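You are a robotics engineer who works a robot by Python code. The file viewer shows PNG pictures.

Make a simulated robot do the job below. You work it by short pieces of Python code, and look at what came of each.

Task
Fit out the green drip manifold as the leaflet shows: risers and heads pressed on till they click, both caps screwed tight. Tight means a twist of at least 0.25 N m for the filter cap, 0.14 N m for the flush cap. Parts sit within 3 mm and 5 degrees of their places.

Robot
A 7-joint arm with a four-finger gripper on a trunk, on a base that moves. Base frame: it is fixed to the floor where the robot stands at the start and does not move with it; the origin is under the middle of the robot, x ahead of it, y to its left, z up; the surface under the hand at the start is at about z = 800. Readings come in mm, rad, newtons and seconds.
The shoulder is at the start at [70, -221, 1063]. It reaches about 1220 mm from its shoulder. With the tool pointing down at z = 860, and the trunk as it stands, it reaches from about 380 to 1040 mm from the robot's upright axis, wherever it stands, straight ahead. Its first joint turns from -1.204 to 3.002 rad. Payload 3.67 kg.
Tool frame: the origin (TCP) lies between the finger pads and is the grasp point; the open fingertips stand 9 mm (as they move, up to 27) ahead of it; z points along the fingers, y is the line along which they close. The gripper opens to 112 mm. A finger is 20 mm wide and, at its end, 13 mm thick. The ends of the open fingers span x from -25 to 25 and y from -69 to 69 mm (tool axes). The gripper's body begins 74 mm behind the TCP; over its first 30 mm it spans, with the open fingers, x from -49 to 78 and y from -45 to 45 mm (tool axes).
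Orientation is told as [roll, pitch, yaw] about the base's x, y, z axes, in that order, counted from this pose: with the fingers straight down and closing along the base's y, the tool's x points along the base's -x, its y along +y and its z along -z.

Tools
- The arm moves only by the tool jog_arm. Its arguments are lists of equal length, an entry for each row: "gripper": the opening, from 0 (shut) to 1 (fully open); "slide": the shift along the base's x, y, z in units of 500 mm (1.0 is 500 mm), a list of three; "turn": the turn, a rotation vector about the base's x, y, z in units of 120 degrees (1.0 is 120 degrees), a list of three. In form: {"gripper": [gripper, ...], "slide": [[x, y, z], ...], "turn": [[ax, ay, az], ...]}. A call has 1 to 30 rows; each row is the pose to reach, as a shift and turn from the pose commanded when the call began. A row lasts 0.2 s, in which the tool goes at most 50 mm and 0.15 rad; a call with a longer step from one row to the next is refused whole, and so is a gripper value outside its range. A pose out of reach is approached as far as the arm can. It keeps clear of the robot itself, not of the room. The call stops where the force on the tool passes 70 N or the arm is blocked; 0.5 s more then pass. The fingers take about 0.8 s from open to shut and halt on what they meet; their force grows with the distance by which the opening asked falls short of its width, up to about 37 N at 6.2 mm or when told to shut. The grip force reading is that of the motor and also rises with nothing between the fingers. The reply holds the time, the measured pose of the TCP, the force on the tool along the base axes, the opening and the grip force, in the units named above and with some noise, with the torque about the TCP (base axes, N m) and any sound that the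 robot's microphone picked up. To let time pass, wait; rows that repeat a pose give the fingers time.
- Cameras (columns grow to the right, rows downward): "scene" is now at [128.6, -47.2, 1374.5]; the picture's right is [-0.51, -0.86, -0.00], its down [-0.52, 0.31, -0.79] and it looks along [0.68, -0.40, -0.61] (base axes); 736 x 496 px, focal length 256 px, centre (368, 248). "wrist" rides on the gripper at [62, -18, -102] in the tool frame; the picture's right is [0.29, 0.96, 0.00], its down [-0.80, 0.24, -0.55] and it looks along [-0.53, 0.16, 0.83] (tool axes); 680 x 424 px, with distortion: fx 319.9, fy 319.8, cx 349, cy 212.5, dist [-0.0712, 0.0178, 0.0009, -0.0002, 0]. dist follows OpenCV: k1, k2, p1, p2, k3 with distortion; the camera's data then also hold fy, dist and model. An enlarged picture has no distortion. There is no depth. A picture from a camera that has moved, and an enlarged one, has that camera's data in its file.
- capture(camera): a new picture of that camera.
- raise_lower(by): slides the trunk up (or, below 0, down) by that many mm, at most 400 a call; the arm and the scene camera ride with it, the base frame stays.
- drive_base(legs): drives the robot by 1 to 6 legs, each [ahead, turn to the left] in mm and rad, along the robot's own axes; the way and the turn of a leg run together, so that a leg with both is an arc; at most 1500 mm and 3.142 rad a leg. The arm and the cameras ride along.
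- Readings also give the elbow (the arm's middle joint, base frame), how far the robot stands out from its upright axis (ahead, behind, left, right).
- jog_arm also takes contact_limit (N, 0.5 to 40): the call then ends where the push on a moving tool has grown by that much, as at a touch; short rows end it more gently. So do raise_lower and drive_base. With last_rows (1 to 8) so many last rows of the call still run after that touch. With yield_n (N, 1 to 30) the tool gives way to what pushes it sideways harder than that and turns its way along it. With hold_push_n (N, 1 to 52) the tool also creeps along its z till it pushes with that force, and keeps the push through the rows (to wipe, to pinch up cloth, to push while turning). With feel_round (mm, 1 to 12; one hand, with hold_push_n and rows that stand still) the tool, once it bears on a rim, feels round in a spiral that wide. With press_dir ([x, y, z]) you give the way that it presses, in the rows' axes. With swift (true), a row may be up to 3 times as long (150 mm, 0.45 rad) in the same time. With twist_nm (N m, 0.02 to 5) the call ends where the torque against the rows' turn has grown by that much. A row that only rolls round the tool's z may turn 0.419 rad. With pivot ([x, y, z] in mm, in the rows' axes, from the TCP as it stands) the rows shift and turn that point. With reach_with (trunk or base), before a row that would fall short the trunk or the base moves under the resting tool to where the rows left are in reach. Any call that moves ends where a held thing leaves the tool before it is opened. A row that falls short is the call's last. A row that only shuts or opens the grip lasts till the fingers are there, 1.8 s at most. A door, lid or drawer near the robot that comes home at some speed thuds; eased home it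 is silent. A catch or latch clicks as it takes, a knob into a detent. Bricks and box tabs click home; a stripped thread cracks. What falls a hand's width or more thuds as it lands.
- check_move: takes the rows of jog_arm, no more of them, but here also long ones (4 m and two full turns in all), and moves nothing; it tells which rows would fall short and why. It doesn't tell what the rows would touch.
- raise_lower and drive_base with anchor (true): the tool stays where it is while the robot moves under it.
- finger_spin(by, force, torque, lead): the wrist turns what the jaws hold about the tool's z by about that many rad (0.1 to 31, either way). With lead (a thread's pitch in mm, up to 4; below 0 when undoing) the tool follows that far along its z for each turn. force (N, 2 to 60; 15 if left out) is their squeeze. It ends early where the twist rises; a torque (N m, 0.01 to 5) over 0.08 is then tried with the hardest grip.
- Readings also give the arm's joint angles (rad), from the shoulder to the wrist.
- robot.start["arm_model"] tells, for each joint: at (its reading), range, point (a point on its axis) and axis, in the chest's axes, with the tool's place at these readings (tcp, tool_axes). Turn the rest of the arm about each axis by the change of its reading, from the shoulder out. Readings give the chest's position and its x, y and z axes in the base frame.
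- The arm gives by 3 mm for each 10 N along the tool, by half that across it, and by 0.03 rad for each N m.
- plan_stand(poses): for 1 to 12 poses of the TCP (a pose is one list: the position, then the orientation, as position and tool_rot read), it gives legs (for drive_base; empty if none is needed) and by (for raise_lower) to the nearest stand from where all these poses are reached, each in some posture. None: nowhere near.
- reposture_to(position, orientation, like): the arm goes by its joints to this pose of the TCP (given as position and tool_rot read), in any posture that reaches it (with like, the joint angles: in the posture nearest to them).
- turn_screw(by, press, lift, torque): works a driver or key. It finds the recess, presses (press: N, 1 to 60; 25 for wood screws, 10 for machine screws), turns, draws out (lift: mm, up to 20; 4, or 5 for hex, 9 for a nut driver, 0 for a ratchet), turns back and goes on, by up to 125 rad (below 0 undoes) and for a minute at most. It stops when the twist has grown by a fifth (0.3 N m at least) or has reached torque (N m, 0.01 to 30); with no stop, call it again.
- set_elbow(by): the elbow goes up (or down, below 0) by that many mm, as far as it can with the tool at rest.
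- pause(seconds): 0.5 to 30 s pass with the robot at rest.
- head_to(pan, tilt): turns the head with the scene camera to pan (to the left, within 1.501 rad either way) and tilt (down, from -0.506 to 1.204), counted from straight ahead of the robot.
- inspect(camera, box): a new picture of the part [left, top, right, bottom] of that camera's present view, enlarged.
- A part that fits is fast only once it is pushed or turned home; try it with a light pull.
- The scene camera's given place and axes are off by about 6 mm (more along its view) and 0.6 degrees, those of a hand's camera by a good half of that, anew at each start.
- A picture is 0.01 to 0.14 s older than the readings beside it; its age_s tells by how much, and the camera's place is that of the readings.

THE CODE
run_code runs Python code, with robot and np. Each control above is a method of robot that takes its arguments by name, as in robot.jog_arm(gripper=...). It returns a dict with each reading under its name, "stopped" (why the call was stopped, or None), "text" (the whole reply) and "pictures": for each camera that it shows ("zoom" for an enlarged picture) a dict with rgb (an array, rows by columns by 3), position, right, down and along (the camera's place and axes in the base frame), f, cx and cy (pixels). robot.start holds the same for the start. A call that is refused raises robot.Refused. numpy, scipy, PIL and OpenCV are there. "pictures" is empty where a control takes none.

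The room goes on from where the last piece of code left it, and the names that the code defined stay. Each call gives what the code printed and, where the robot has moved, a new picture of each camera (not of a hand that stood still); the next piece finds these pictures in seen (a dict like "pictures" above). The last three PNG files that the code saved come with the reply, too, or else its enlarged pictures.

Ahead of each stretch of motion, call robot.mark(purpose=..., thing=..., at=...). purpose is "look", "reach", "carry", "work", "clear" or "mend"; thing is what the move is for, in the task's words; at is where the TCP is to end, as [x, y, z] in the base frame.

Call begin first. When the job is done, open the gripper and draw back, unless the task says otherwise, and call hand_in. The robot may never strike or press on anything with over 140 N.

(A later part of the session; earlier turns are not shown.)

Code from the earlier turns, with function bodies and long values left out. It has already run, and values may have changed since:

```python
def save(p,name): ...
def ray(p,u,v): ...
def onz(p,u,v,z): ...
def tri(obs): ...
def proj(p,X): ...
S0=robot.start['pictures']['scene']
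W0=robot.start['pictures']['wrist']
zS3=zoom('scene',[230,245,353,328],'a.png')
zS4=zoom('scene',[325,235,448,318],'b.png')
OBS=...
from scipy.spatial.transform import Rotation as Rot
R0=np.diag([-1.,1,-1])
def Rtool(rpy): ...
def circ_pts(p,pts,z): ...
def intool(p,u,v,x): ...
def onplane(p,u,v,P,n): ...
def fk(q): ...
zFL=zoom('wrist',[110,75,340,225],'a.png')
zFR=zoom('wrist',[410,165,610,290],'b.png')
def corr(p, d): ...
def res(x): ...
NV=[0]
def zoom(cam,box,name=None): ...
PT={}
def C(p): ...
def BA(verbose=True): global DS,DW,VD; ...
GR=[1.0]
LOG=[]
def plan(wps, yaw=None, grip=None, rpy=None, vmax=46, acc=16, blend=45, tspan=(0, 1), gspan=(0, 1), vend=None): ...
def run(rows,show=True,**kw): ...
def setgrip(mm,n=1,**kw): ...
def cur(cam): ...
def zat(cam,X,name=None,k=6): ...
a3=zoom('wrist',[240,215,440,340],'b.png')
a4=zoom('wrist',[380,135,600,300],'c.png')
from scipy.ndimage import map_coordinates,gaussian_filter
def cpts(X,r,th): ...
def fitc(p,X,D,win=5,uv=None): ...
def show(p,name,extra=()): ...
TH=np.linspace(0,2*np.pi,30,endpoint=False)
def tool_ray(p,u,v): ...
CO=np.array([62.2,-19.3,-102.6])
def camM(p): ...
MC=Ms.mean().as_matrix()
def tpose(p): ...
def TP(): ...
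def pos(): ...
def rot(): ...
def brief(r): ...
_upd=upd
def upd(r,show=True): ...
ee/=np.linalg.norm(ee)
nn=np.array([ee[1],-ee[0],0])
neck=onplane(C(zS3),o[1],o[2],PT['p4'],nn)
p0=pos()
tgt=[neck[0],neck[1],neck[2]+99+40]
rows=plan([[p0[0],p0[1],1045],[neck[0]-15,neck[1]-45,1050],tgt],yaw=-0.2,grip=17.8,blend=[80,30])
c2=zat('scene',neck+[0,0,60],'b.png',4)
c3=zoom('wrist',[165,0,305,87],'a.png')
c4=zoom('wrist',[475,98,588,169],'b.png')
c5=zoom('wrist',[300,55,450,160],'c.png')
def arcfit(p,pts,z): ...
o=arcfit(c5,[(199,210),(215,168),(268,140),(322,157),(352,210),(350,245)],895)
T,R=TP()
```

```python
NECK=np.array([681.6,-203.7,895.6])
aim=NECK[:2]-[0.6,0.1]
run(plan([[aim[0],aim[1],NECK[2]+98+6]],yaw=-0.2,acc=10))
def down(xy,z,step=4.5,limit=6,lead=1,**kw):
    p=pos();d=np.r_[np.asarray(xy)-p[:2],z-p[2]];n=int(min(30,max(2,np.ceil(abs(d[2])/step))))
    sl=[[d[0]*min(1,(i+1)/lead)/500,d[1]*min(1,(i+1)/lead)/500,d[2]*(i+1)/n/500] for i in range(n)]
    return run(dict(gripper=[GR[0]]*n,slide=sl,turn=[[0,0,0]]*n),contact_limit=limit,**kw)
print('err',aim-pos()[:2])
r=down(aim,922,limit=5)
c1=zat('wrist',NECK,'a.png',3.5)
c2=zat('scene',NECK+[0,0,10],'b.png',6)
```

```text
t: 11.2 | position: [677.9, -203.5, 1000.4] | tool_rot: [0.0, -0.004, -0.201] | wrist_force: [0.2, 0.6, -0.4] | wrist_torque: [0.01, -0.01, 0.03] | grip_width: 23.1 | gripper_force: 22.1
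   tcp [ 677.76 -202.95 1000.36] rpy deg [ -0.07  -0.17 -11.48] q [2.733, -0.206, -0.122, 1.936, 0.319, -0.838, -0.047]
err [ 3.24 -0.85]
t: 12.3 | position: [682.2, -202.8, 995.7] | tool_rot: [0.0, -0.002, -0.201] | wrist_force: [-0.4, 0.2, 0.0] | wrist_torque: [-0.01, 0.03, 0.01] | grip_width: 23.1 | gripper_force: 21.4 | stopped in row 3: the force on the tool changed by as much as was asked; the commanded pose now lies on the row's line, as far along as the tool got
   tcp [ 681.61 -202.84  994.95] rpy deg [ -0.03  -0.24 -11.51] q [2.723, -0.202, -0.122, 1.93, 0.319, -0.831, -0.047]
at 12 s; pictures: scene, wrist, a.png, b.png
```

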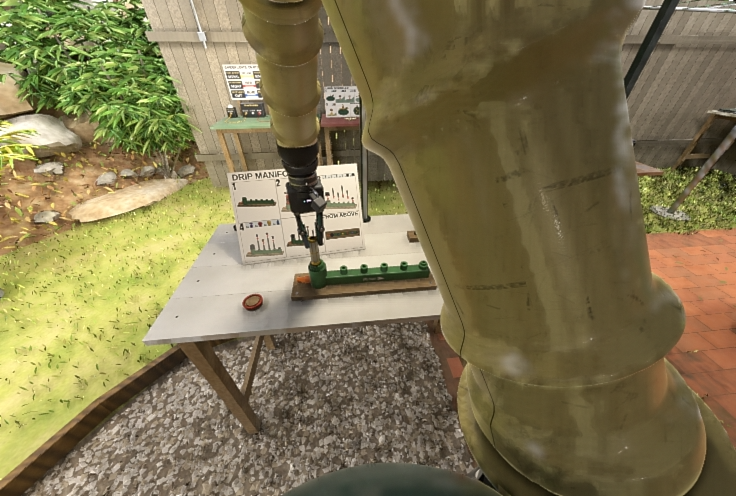

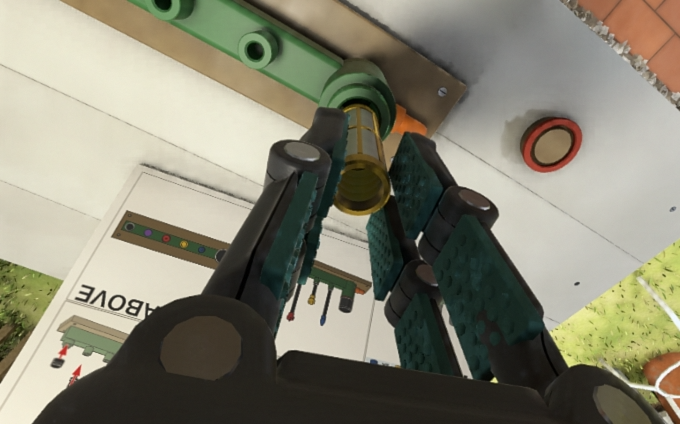

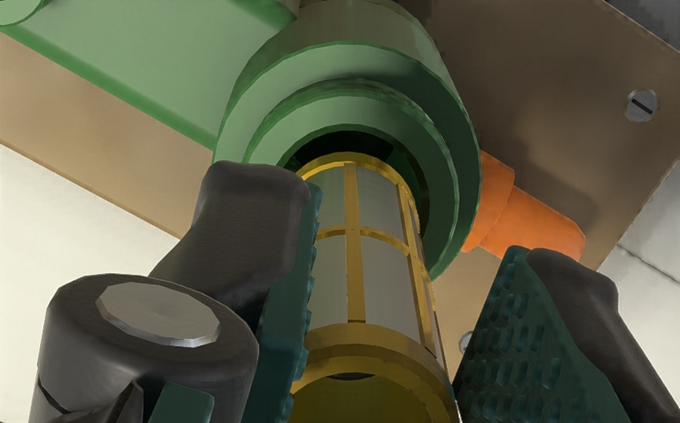

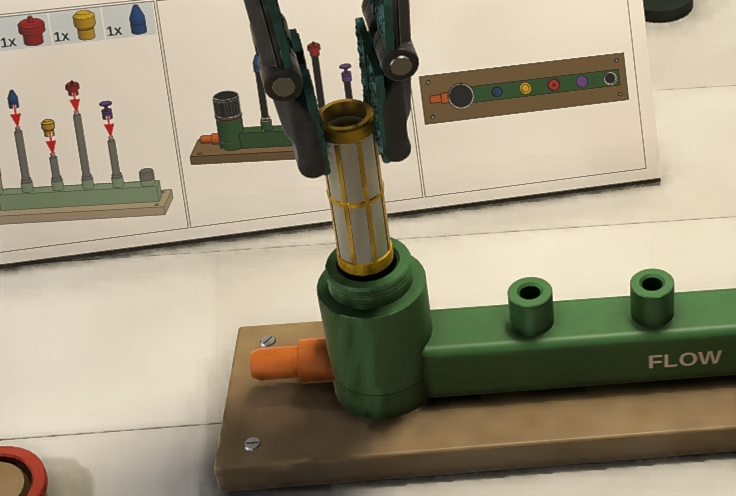

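```python
for l in LOG:
    t,Rr,_,_=fk(l['joint angles']);Ca=np.array(l['chest axes']).T
    t=np.array(l['chest position'])+Ca@t
    print(t,l['position'],tpose(l['wrist'])[0] if 'wrist' in l else None,l['chest position'],l['chest axes'][2])
c5=zat('wrist',NECK,None,6)
fitc(c5,NECK,39.2,5);Xn=fitc.X.copy();fitc(c5,Xn,29.5,4)
T,R=TP()
show(c5,'a.png',[cpts(T+R@[0,0,z],13,TH) for z in (16,98)])
c3=zat('wrist',PT['p1'],None,6);o1=fitc(c3,PT['p1'],13,6);print(PT['p1'])
c4=zat('wrist',PT['boss'],None,6);o2=fitc(c4,PT['boss'],34,6);print(PT['boss'])
```

```text
[ 502.27 -727.71  956.69] [502.6, -729.4, 954.9] None [-0.7, 0.1, 1064.2] [0.0002, -0.0002, 1.0]
[ 502.17 -725.58  900.57] [503.2, -726.3, 898.3] [ 503.07 -726.72  898.46] [-0.8, -0.1, 1064.6] [0.0001, -0.0004, 1.0]
[ 501.04 -728.61  899.55] [501.4, -729.6, 899.9] [ 503.53 -728.8   898.29] [-0.6, -0.4, 1064.6] [0.0003, -0.0006, 1.0]
[ 678.47 -204.66 1034.8 ] [678.2, -205.9, 1034.1] [ 680.55 -205.97 1032.86] [-0.6, -0.1, 1063.7] [0.0003, -0.0004, 1.0]
[ 676.67 -202.36 1001.13] [677.9, -203.5, 1000.4] [ 677.76 -202.95 1000.36] [-0.8, 0.1, 1063.7] [0.0, -0.0002, 1.0]
[ 680.78 -203.06  997.15] [682.2, -202.8, 995.7] [ 681.61 -202.84  994.95] [-0.7, 0.1, 1063.7] [0.0002, -0.0002, 1.0]
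  circle [ 681.75 -203.66  895.6 ] D 39.08 px [339.82 216.96] n 52 med 0.46
  circle [ 681.6  -203.55  895.6 ] D 29.62 px [340.97 215.67] n 57 med 0.50
  circle [ 649.94 -271.92  869.67] D 12.36 px [347.86 212.96] n 42 med 0.30
[ 650.38 -272.16  869.67]
  circle [711.61 -12.61 813.88] D 34.12 px [345.75 207.62] n 90 med 0.17
[713.3  -13.92 813.88]
at 12 s; pictures: a.png
```

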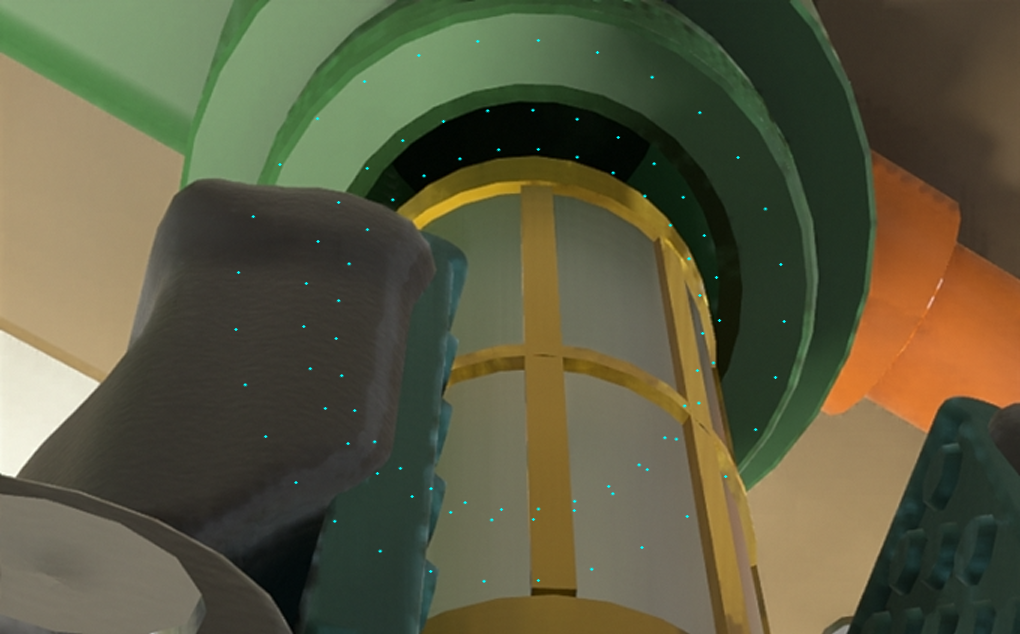

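```python
E=lambda a,deg=False:Rot.from_euler('xyz',a,degrees=deg)
Cs=[np.array([426.8,-597.15,1169.6])];Rs=[Rot.identity()]
for d,dr in [((76.33,-130.76,-214.6),E([0,0,-.7])*E([0,0,-.001]).inv()),((-0.65,0.38,-57.2),E([0,0,-.7])*E(LOG[0]['tool_rot']).inv()),((0.09,-2.16,0),Rot.identity()),
  ((176.51,524.62,136.06),E([0,0,-.2])*E([-0.04,0,-39.95],True).inv()),((0.45,2.17,-33.26),E([0,0,-.2])*E([.16,.18,-11.51],True).inv()),((3.24,-0.85,-5.1),Rot.identity())]:
    Cs.append(Cs[-1]+d);Rs.append(dr*Rs[-1])
for c,r_,l in zip(Cs[1:],Rs[1:],LOG): print(c,r_.as_euler('xyz')*1000,l['tool_rot'])
CP=Cs[-1].copy();CR=Rs[-1];CV=np.array([.15,.15,.7])
def setpose(p,T,Rr):
    R=Rr.as_matrix()@R0;p['position']=T+R@CO;p['right'],p['down'],p['along']=(R@MC).T
SP={k:S0[k] for k in ('position','right','down','along')};SV=['s0']
def tag(p,cam):
    p['cam']=cam;p['raw']={k:p[k] for k in ('position','right','down','along')}
    if cam=='wrist': p['view']='w'+str(NV[0]);setpose(p,CP,CR)
    else: p['view']=SV[0];p.update(SP)
    return p
def zoom(cam,box,name=None):
    p=tag(robot.inspect(camera=cam,box=[int(round(b)) for b in box])['pictures']['zoom'],cam)
    if name: save(p,name)
    return p
def cur(cam): return tag(robot.capture(camera=cam)['pictures'][cam],cam)
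done=set()
for p in [o[0] for k in OBS for o in OBS[k]]+[zFL,zFR,W0,a3,a4,c3,c4,c5]:
    if p['cam']=='wrist' and id(p) not in done:
        done.add(id(p));i=int(p['view'][1:]);setpose(p,Cs[i],Rs[i])
T0c=Cs[0];Rt=R0.copy();VD={}
def pos(): return CP.copy()
def rot(): return CR
def TP(): return CP.copy(),CR.as_matrix()@R0
def upd(r,show=True,infl=(0.03,0.03,0.03)):
    global CP,CV
    _upd(r,False);m=np.array(r['position'],float);CV=CV+np.array(infl);e=m-CP
    K=np.where(CV>0.9,CV/(CV+1.0),0.0);CP=CP+K*e;CV=np.where(K>0,(1-K)*CV*0.5,np.minimum(CV,0.5))
    LOG[-1]['CP']=CP.copy();LOG[-1]['CR']=CR
    if show:
        skip=('joint angles','elbow','trunk travel','robot x','stands out','chest','head pan','joints allow')
        print(' | '.join(l for l in r['text'].split('\n') if not l.startswith(skip)))
        print('   cmd',CP,'meas-cmd',m-CP,'rot err mrad',(E(r['tool_rot'])*CR.inv()).as_rotvec()*1000,'q',r.get('joint angles'))
    return r
def run(rows,show=True,**kw):
    global CP,CR
    r=robot.jog_arm(**rows,**kw);GR[0]=rows['gripper'][-1]
    S=np.vstack([[0,0,0],np.array(rows['slide'])*500]);Tn=np.vstack([[0,0,0],np.array(rows['turn'])*np.radians(120)])
    d,t=S[-1],Tn[-1];infl=np.zeros(3)
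    if r['stopped']:
        u=np.linspace(0,len(S)-1,2000);I=lambda A:np.stack([np.interp(u,np.arange(len(A)),A[:,j]) for j in range(3)],1)
        Si,Ti=I(S),I(Tn);m=np.array(r['position'])-CP
        c=np.linalg.norm(Si-m,axis=1)**2+((Rot.from_rotvec(Ti)*CR*E(r['tool_rot']).inv()).magnitude()/0.002)**2
        j=c.argmin();d,t=Si[j],Ti[j]
    if 'hold_push_n' in kw: infl[2]=1e3
    if 'feel_round' in kw or 'yield_n' in kw: infl[:]=1e3
    CP=CP+d;CR=Rot.from_rotvec(t)*CR
    return upd(r,show,infl)
c5['ov']=[]
o=arcfit(c5,[(232,128),(290,70),(355,56),(435,78),(490,160),(488,235)],895.6);on=fitc(c5,arcfit.X,arcfit.D,3)
OBS['neck'].append(on);OBS['boss'].append(o2)
c3['ov']=[];OBS['p1'].append(fitc(c3,PT['p1']+[-1.5,.9,0],13,8))
BA()
c5['ov']=[];fitc(c5,PT['neck'],39.2,7);Xn=fitc.X.copy()
o=arcfit(c5,[(266,139),(300,115),(357,104),(410,118),(452,155),(474,205)],896.5)
print('offset needed',Xn-arcfit.X)
T,R=TP();show(c5,'a.png',[cpts(arcfit.X,arcfit.D/2,TH)]);show(c3,'b.png')
```

```text
[ 503.13 -727.91  955.  ] [   0.    0. -699.] [-0.002, -0.002, -0.697]
[ 502.48 -727.53  897.8 ] [   2.    2. -702.] [-0.002, -0.002, -0.697]
[ 502.57 -729.69  897.8 ] [   2.    2. -702.] [-0.001, 0.0, -0.697]
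[ 679.08 -205.07 1033.86] [   2.69    2.01 -204.74] [0.004, 0.006, -0.202]
[ 679.53 -202.9  1000.6 ] [  -0.09   -1.15 -203.84] [0.0, -0.004, -0.201]
[ 682.77 -203.75  995.5 ] [  -0.09   -1.15 -203.84] [0.0, -0.002, -0.201]
  arc [ 680.84 -203.1   895.6 ] D 29.90 [354.08 200.  ]
  circle [ 681.13 -203.2   895.6 ] D 30.18 px [352.91 202.59] n 74 med 0.12
  circle [ 649.38 -271.97  869.67] D 13.01 px [353.91 201.63] n 90 med 0.01
screwFR [ 510.13 -491.45  817.29] [0.0, 0.0]
flush [ 550.49 -490.08  870.68] [0.5, 0.4]
p4 [ 575.85 -435.16  870.38] [0.2, 0.2]
p3 [ 600.36 -380.63  870.41] [0.2, 0.1]
purple [ 528.7  -575.53  831.19] [0.8, 0.3, 0.7, 0.6]
tscrew [ 486.71 -788.93  798.85] [0.6, 0.3]
screen [ 503.53 -728.88  880.7 ] [1.0, 1.4, 0.6, 1.3]
blue [ 382.56 -679.24  836.33] [0.0, 0.0]
r1 [ 734.85 -618.14  879.61] [0.6, 0.3]
r2 [ 710.22 -673.06  909.26] [0.3, 0.2]
r3 [ 685.29 -727.91  939.43] [0.5, 0.2]
rackc [ 726.34 -580.23  818.82] [2.0, 1.9, 0.5]
rackb [ 769.72 -601.02  820.41] [0.4, 0.2]
screwBR [ 576.35 -521.07  816.92] [0.4, 0.1]
rackd [ 625.16 -799.58  819.24] [0.5, 0.2]
yellow [ 608.24 -828.19  825.57] [0.9, 0.4]
neck [ 680.84 -202.95  896.54] [0.6, 4.1, 1.4]
p1 [ 649.35 -271.4   871.08] [0.5, 0.1, 0.4, 0.4]
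p2 [ 624.19 -325.81  871.76] [0.9, 0.2]
screwFL [ 674.61 -130.98  817.5 ] [0.2, 0.1]
screwBL [ 740.52 -160.9   816.98] [0.2, 0.1]
boss [712.98 -14.06 815.08] [0.0, 1.0, 0.9]
DW [-2.87 -1.57  5.28] [-0.   -0.32 -0.11] DS [-1.32  0.03  4.  ] [ 0.19 -0.02 -0.06] [56.18  8.57  9.93] cost 22.774716669379682
  circle [ 680.91 -203.08  896.54] D 39.06 px [352.8  202.47] n 71 med 0.12
  arc [ 683.98 -202.97  896.5 ] D 26.55 [351.02 230.83]
offset needed [-3.07 -0.11  0.04]
at 12 s; pictures: a.png, b.png
```

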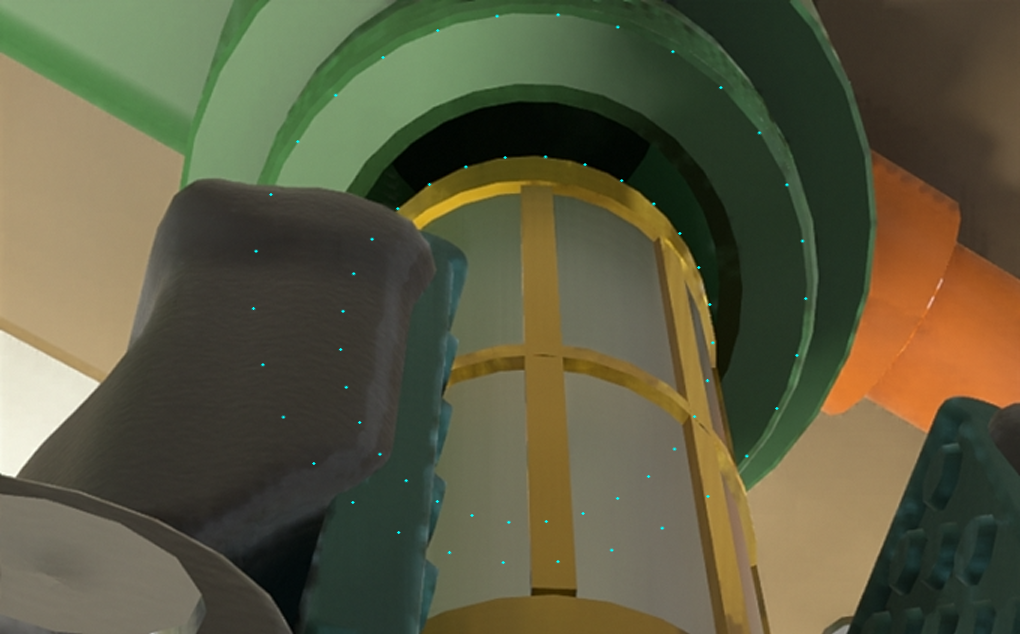

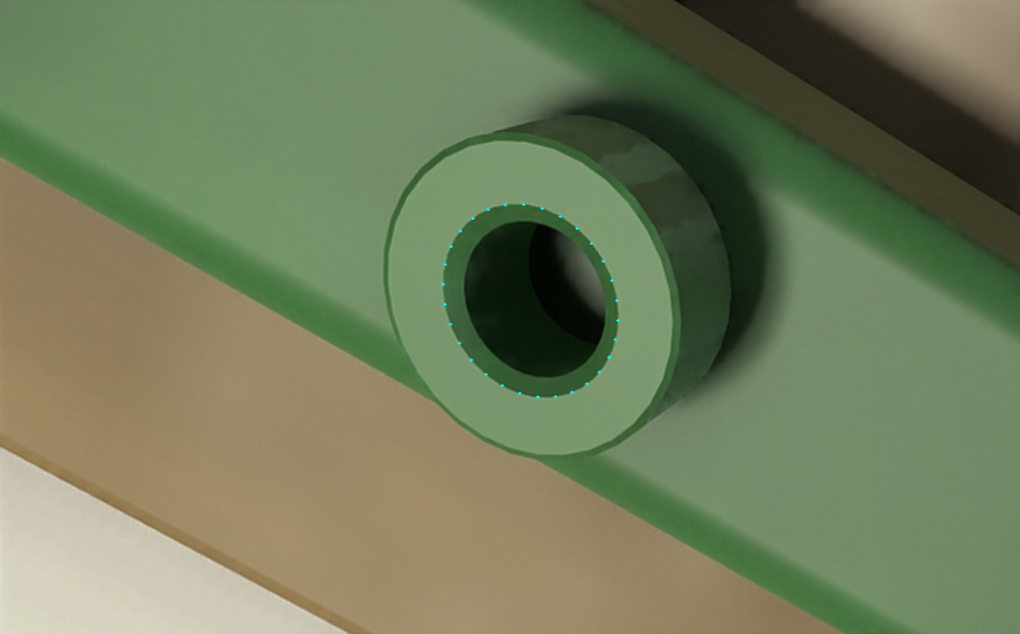

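```python
o=OBS['neck'][1];OBS['neck'][1]=(o[0],270.33,224.01)
def down(xy,z,step=4.5,limit=6,side_first=True,grip=None,**kw):
    p=pos();d=np.r_[np.asarray(xy)-p[:2],z-p[2]];n=int(min(29,max(2,np.ceil(abs(d[2])/step))))
    sl=([[d[0]/500,d[1]/500,0]] if side_first and np.linalg.norm(d[:2])>0.8 else [])+[[d[0]/500,d[1]/500,d[2]*(i+1)/n/500] for i in range(n)]
    if limit: kw['contact_limit']=limit
    return run(dict(gripper=[GR[0] if grip is None else grip/112]*len(sl),slide=sl,turn=[[0,0,0]]*len(sl)),**kw)
r=down(pos()[:2]+[-2.5,0.1],924,limit=5)
c1=zat('wrist',NECK,'a.png',3)
c2=zat('scene',NECK+[0,0,10],'b.png',6)
```

```text
t: 16.2 | position: [681.4, -204.3, 932.8] | tool_rot: [0.0, -0.002, -0.201] | wrist_force: [-1.8, 0.9, 1.4] | wrist_torque: [0.02, 0.01, 0.0] | grip_width: 23.1 | gripper_force: 21.5 | stopped in row 17: the force on the tool changed by as much as was asked; the commanded pose now lies on the row's line, as far along as the tool got
   cmd [ 680.27 -203.65  932.82] meas-cmd [ 1.13 -0.65 -0.02] rot err mrad [-0.09 -0.85  2.85] q [2.641, -0.187, -0.105, 1.965, 0.33, -0.71, -0.056]
at 16 s; pictures: scene, wrist, a.png, b.png
```

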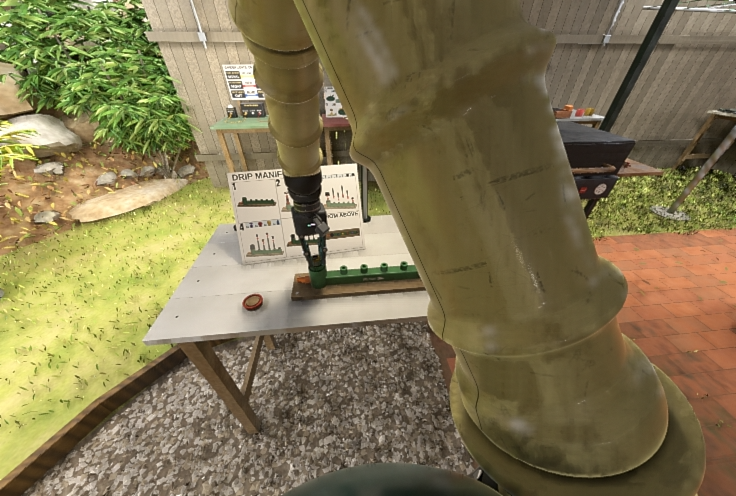

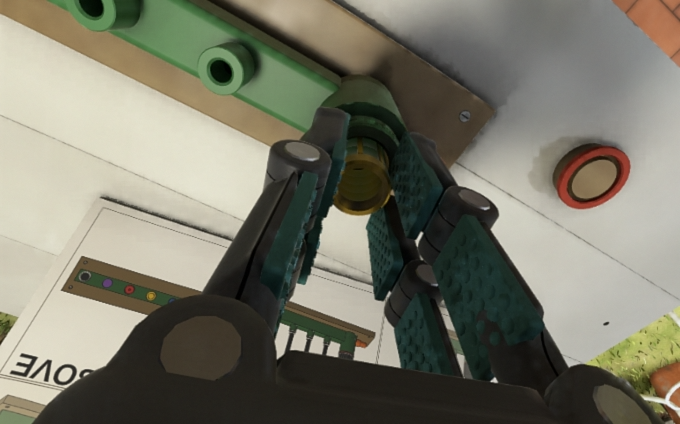

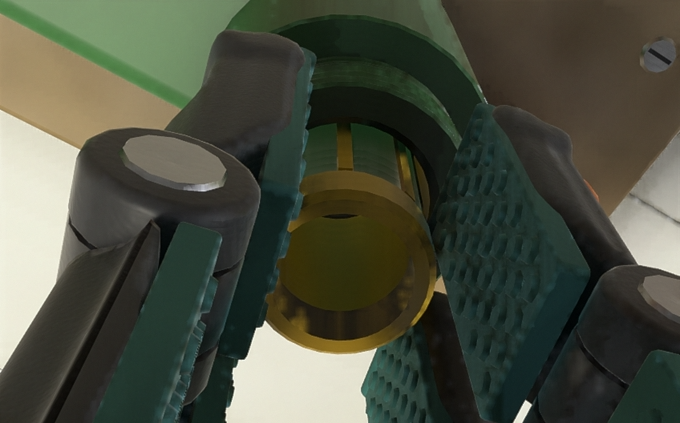

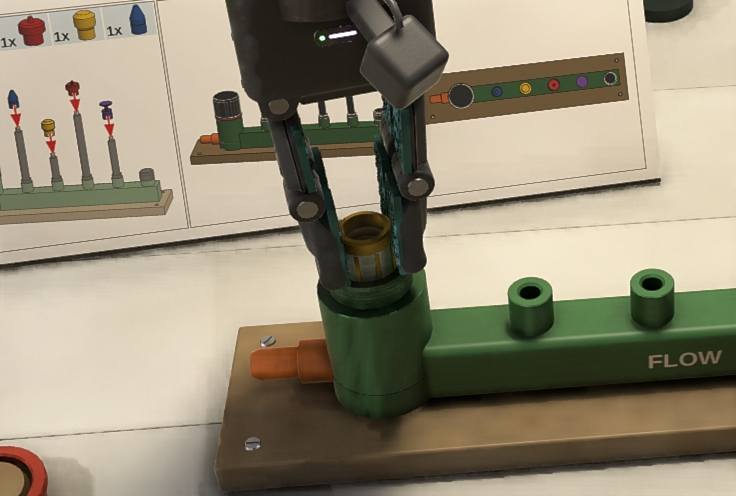

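```python
d1=zat('wrist',PT['boss'],'a.png',6);OBS['boss'].append(fitc(d1,PT['boss'],34,10))
d2=zat('wrist',PT['p1'],None,6);OBS['p1'].append(fitc(d2,PT['p1'],13,8))
OBS['screwFL'].append((c1,658.5,55))
BA(False)
for k in ('boss','neck','p1'): print(k,PT[k])
B=PT['boss']
show(d1,'a.png',[cpts(B,27,TH)]);show(d2,'b.png')
d3=zat('scene',PT['boss'],'c.png',12)
```

```text
circle [712.28 -13.64 815.08] D 34.10 px [339.12 211.86] n 90 med 0.17
  circle [ 648.69 -271.8   871.08] D 12.99 px [338.57 207.36] n 90 med 0.02
DW [-2.87 -1.43  5.28] [ 0.06 -0.33 -0.1 ] DS [-1.95 -0.01  4.58] [ 0.19  0.04 -0.04] [56.19  8.57  9.93] cost 19.507049126266608
boss [712.16 -14.74 816.08]
neck [ 680.48 -203.18  896.8 ]
p1 [ 648.85 -271.38  871.78]
at 16 s; pictures: a.png, b.png, c.png
```

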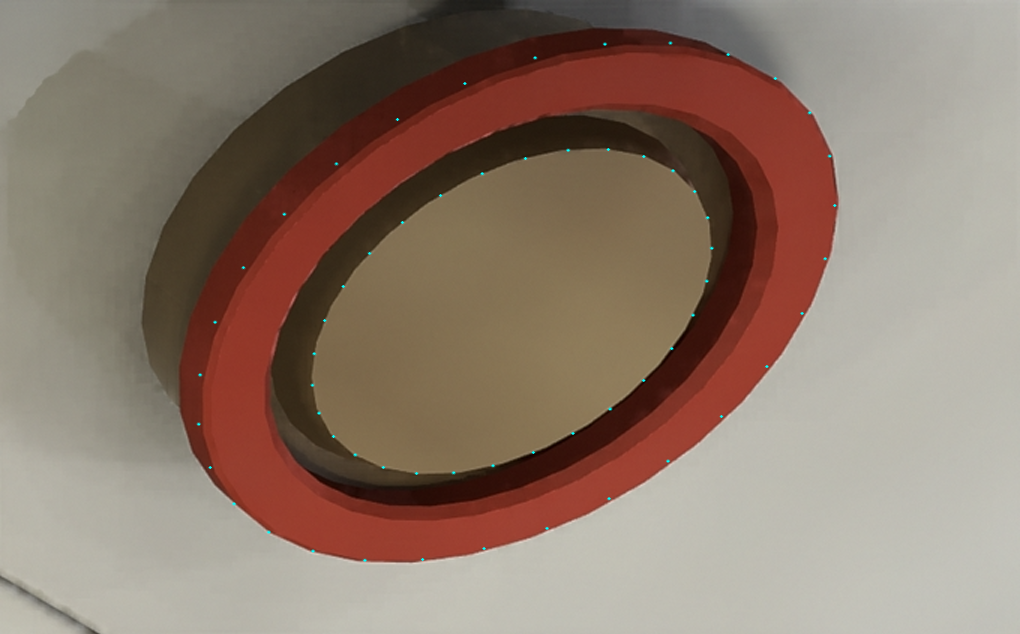

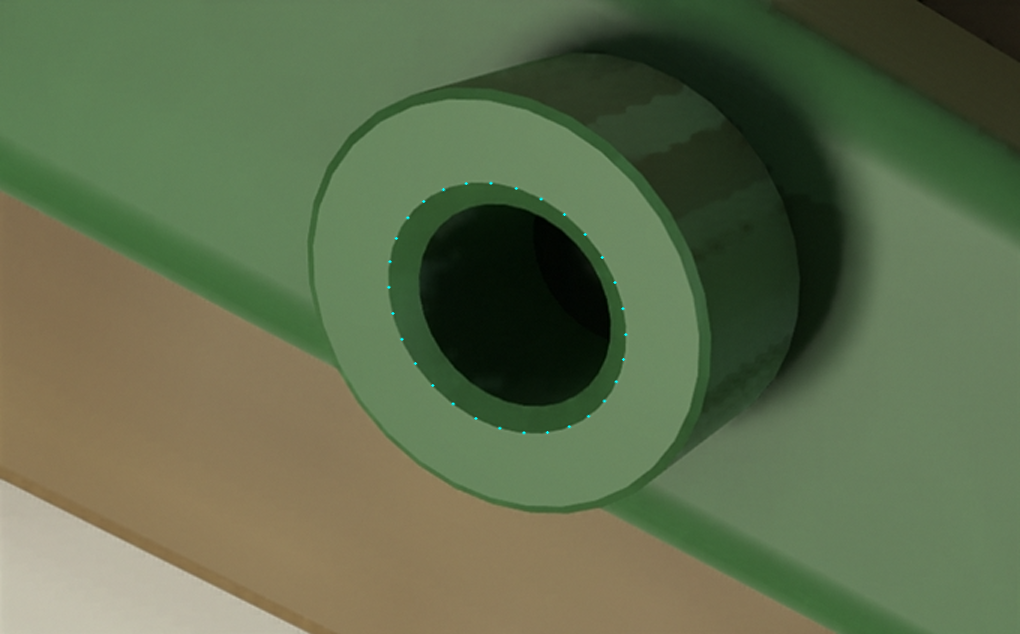

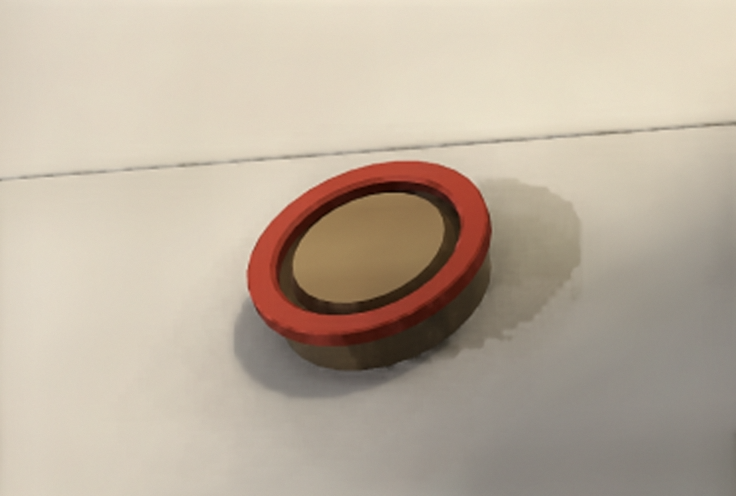

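```python
def cat(*rs):
    return {k:sum((r[k] for r in rs),[]) for k in ('gripper','slide','turn')}
def still(mm,n=1): return dict(gripper=[mm/112]*n,slide=[[0,0,0]]*n,turn=[[0,0,0]]*n)
def mark(purpose,thing,at): robot.mark(purpose=purpose,thing=thing,at=[float(a) for a in at])
p0=pos()
mark('clear','filter screen',p0)
setgrip(42)
mark('reach','red seal ring',[B[0],B[1],835.5])
rows=plan([[p0[0],p0[1],985],[B[0],B[1],965],[B[0],B[1],868]],yaw=0.0,grip=70,blend=[35,70],gspan=(0.1,1))
run(rows)
e1=zat('wrist',B,None,3.5);ob=fitc(e1,B,34,10);show(e1,'a.png',[cpts(B-[0,0,1],27,TH),cpts(B-[0,0,3],27,TH),cpts(B-[0,0,16],25,TH)])
```

```text
t: 16.9 | position: [680.5, -203.8, 932.9] | tool_rot: [0.0, -0.002, -0.201] | wrist_force: [0.0, 0.6, -0.4] | mean force: [-0.37, -0.16, 0.39] | wrist_torque: [-0.03, -0.04, 0.01] | grip_width: 42.5 | gripper_force: 0.1
   cmd [ 680.27 -203.65  932.82] meas-cmd [ 0.23 -0.15  0.08] rot err mrad [-0.09 -0.85  2.85] q [2.639, -0.185, -0.106, 1.962, 0.33, -0.712, -0.056]
t: 19.2 | position: [712.2, -16.2, 866.6] | tool_rot: [-0.002, 0.001, -0.001] | wrist_force: [0.5, 0.0, -0.1] | wrist_torque: [-0.02, -0.02, 0.03] | grip_width: 70.4 | gripper_force: 0.0
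   cmd [712.16 -14.74 868.  ] meas-cmd [ 0.04 -1.46 -1.4 ] rot err mrad [-2.  1. -1.] q [2.505, -0.236, 0.209, 1.813, 0.098, -0.661, 0.232]
  circle [711.93 -13.4  816.08] D 33.97 px [347.2 215. ] n 89 med 0.21
at 19 s; pictures: scene, wrist, a.png
```

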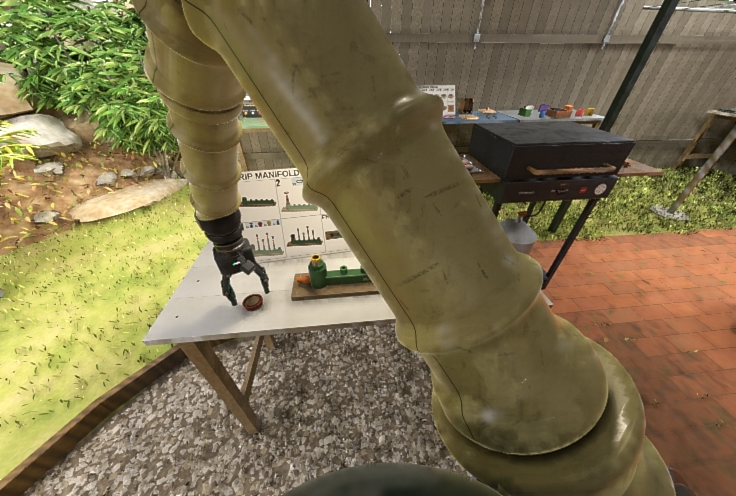

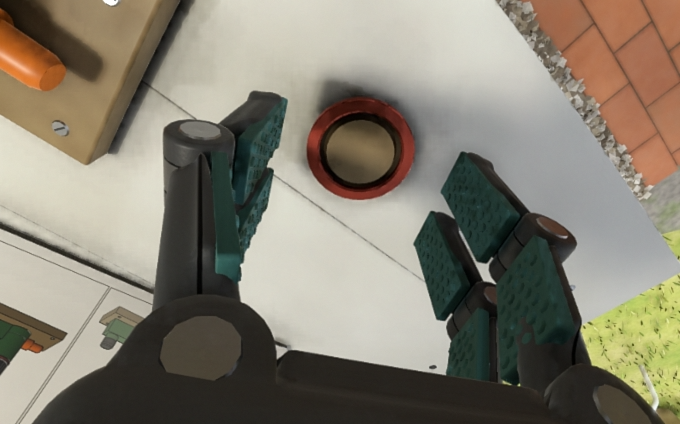

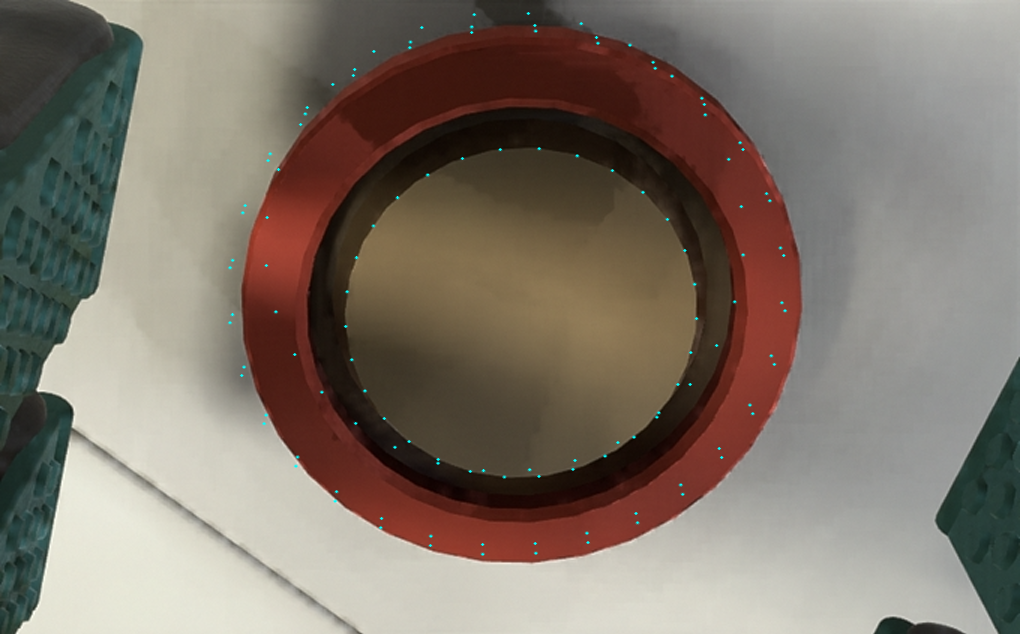

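```python
OBS['boss'].append(ob);Xb=fitc.X.copy()
e2=zoom('wrist',[10,90,123,161],'c.png')
run(plan([[Xb[0],Xb[1],835.7]],grip=63,acc=10))
setgrip(49.5)
e1=zat('wrist',B,'a.png',2.5)
e3=zat('scene',B+[0,0,15],'b.png',8)
```

```text
t: 20.3 | position: [712.6, -14.6, 835.7] | tool_rot: [-0.002, 0.001, -0.001] | wrist_force: [-0.1, -0.4, 0.1] | wrist_torque: [0.0, -0.01, -0.01] | grip_width: 63.3 | gripper_force: 0.1
   cmd [711.93 -13.4  835.7 ] meas-cmd [ 0.67 -1.2   0.  ] rot err mrad [-2.  1. -1.] q [2.456, -0.246, 0.204, 1.812, 0.098, -0.614, 0.234]
t: 20.9 | position: [712.6, -12.4, 835.3] | tool_rot: [-0.002, 0.001, -0.001] | wrist_force: [-0.2, -0.3, -0.9] | mean force: [0.01, 0.14, 0.06] | wrist_torque: [0.03, -0.04, -0.01] | grip_width: 52.1 | gripper_force: 6.4
   cmd [711.93 -13.4  835.7 ] meas-cmd [ 0.67  1.   -0.4 ] rot err mrad [-2.  1. -1.] q [2.456, -0.248, 0.204, 1.813, 0.098, -0.614, 0.234]
at 21 s; pictures: scene, wrist, c.png, a.png, b.png
```

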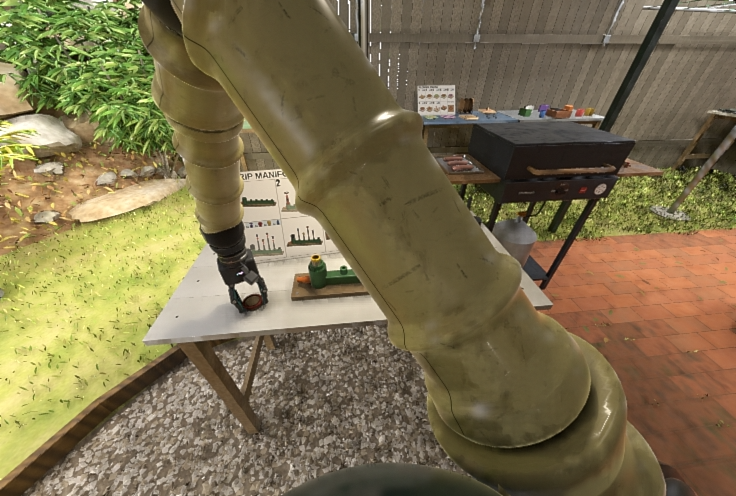

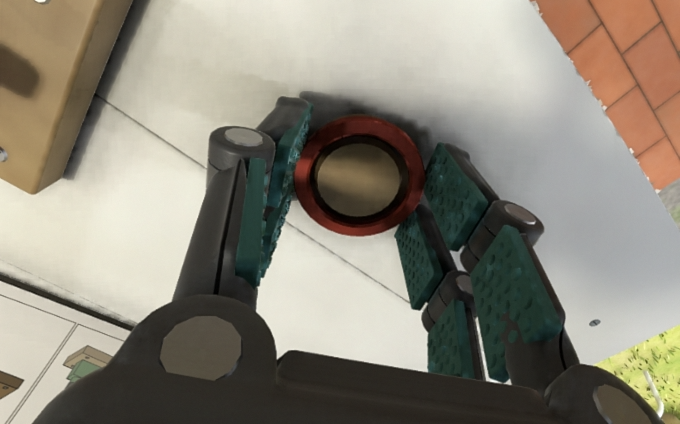

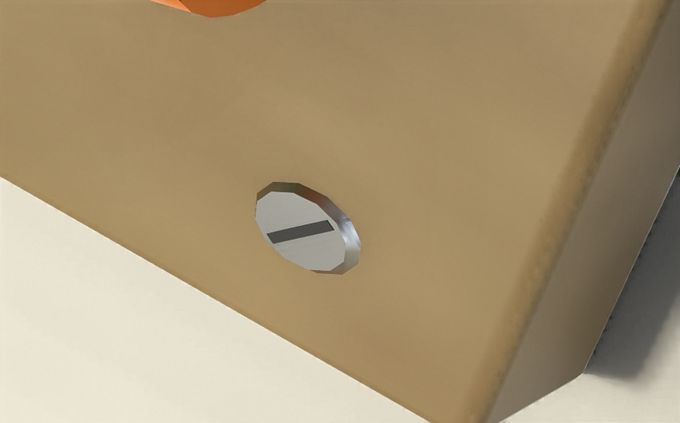

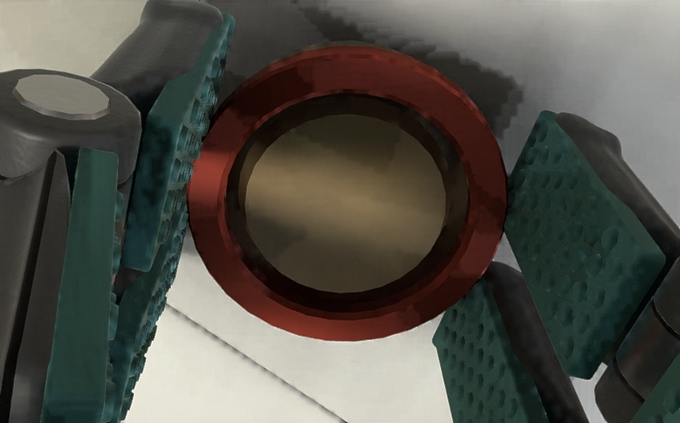

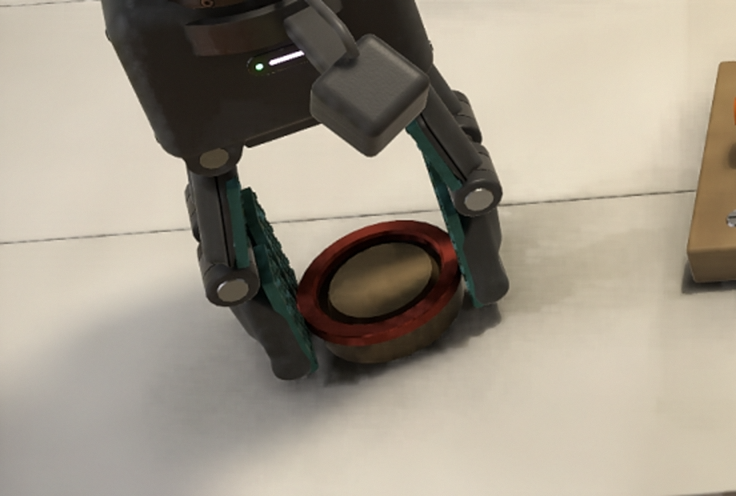

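```python
OBS['screwBL'].append((e2,300.5,231.5));OBS['boss'].append(fitc(e1,Xb,34,6))
NECK=PT['neck'].copy();p0=pos()
mark('carry','red seal ring',[NECK[0],NECK[1],908])
run(plan([[p0[0],p0[1],975],[NECK[0],NECK[1],978],[NECK[0],NECK[1],948]],blend=[90,22],acc=13))
f1=zat('wrist',NECK+[0,0,15],'a.png',2.5)
f2=zat('scene',NECK+[0,0,20],'b.png',6)
f3=zat('wrist',PT['p1'],None,6);o1=fitc(f3,PT['p1'],13,12);print(PT['p1']);show(f3,'c.png')
```

```text
circle [711.28 -13.85 816.08] D 33.98 px [345.25 210.06] n 89 med 0.14
t: 23.5 | position: [682.5, -204.2, 947.2] | tool_rot: [-0.001, 0.003, -0.001] | wrist_force: [-0.7, 0.4, -0.1] | wrist_torque: [-0.03, 0.03, -0.01] | grip_width: 52.1 | gripper_force: 6.8
   cmd [ 680.48 -203.18  948.  ] meas-cmd [ 2.02 -1.02 -0.8 ] rot err mrad [-1.  3. -1.] q [2.665, 0.002, 0.04, 1.951, -0.031, -0.716, 0.058]
  circle [ 647.85 -271.35  871.78] D 11.95 px [348.54 203.76] n 50 med 0.20
[ 648.85 -271.38  871.78]
at 24 s; pictures: scene, wrist, a.png, b.png, c.png
```

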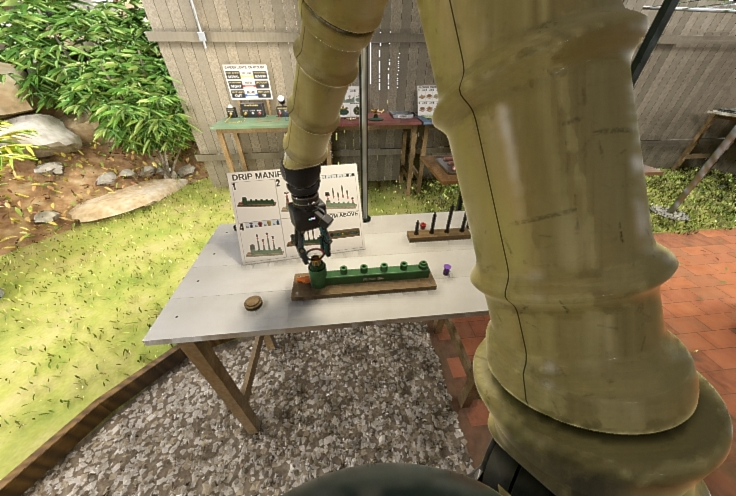

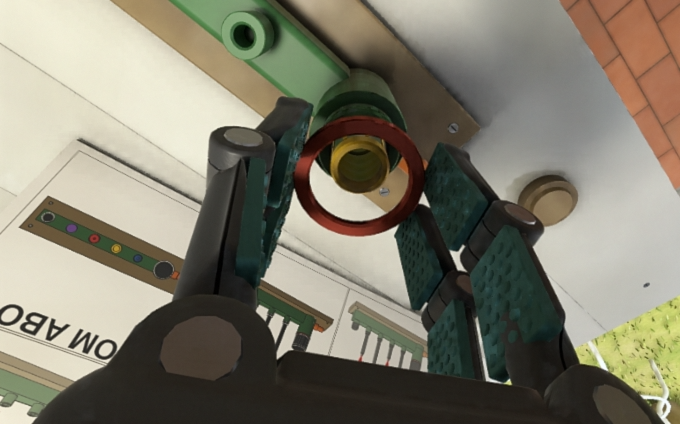

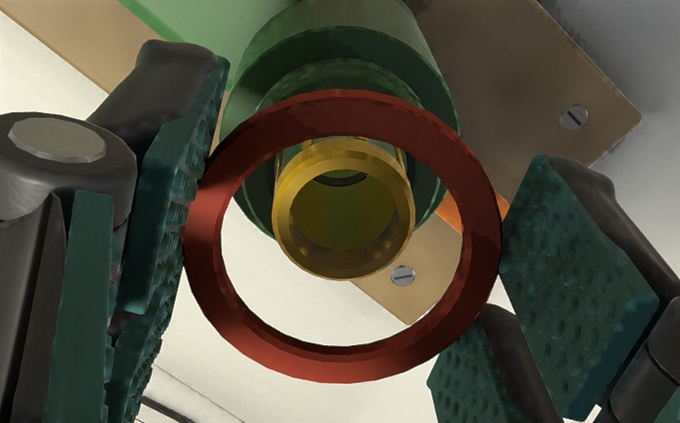

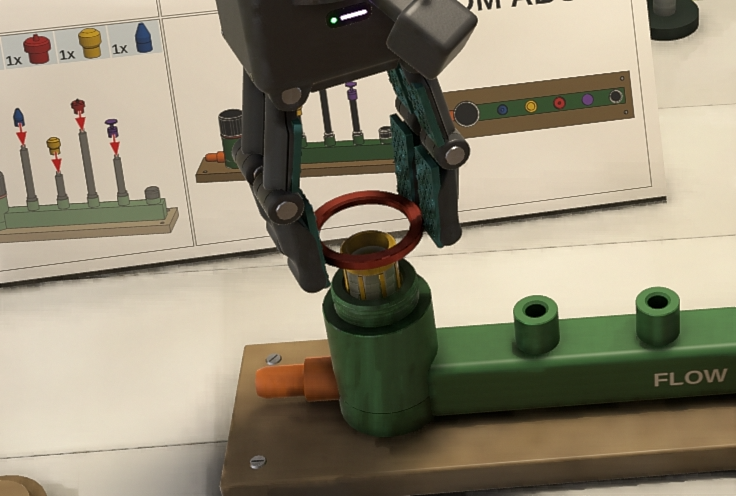

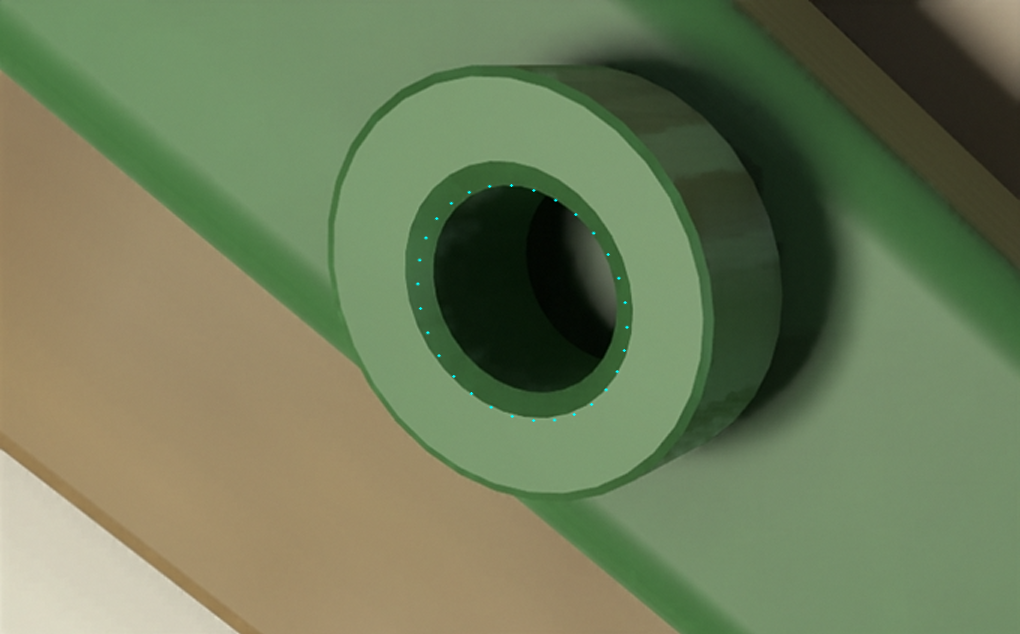

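```python
def coarse(p,X,circs,rng=3.5,st=0.2):
    q=C(p);X=np.array(X,float);im=gaussian_filter(np.sqrt(p['rgb'].astype(float)+4),(1.2,1.2,0));gy,gx=np.gradient(im,axis=(0,1));H,W=im.shape[:2]
    th=np.linspace(0,2*np.pi,80,endpoint=False);P=np.vstack([cpts(X+[0,0,dz],D/2,th) for D,dz in circs])
    N=[]
    for D,dz in circs:
        a=proj(q,cpts(X+[0,0,dz],D/2,th));t=np.roll(a,-1,0)-np.roll(a,1,0);n=np.stack([t[:,1],-t[:,0]],1);N.append(n/np.linalg.norm(n,axis=1)[:,None])
    N=np.vstack(N);best=(-1,None)
    for dx in np.arange(-rng,rng+.01,st):
        for dy in np.arange(-rng,rng+.01,st):
            a=proj(q,P+[dx,dy,0]).astype(int);ok=(a[:,0]>=0)&(a[:,0]<W)&(a[:,1]>=0)&(a[:,1]<H);a=a[ok]
            g=np.linalg.norm(gx[a[:,1],a[:,0]]*N[ok,:1]+gy[a[:,1],a[:,0]]*N[ok,1:],axis=1);s=np.sqrt(g).sum()
            if s>best[0]: best=(s,X+[dx,dy,0])
    return best[1]
def port(name,png=None):
    p=zat('wrist',PT[name],None,6);o=fitc(p,coarse(p,PT[name],[(13,0),(21,0)]),13,3)
    print('  ',name,'seen-map',fitc.X-PT[name])
    if png: show(p,png)
    return o
o1=port('p1');OBS['p1'].append(o1)
OBS['screwFL'].append((f1,573.5,118));OBS['screwBL'].append((f1,403.5,276.5))
f4=zat('wrist',NECK,None,4)
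Xs=coarse(f4,NECK,[(39.1,0),(51,-12)]);print('neck',Xs)
fitc(f4,Xs,39.1,3);fitc(f4,Xs-[0,0,12],51,3)
fitc(f1,coarse(f1,pos()-[0,0,20.5],[(54,0)]),54,4)
fitc(f1,coarse(f1,NECK+[0,0,19.5],[(26,0)]),26,4)
show(f4,'a.png');show(f1,'b.png')
```

```text
circle [ 647.24 -271.61  871.78] D 12.94 px [346.27 195.05] n 90 med 0.01
   p1 seen-map [-1.61 -0.23  0.  ]
neck [ 678.78 -203.28  896.8 ]
  circle [ 678.85 -203.12  896.8 ] D 39.25 px [342.47 202.17] n 62 med 0.18
  circle [ 678.62 -203.42  884.8 ] D 51.30 px [338.98 164.81] n 55 med 0.27
  circle [ 681.02 -202.83  927.5 ] D 54.63 px [342.31 257.46] n 69 med 0.26
  circle [ 678.98 -203.04  916.3 ] D 26.15 px [343.24 218.32] n 81 med 0.23
at 24 s; pictures: a.png, b.png
```

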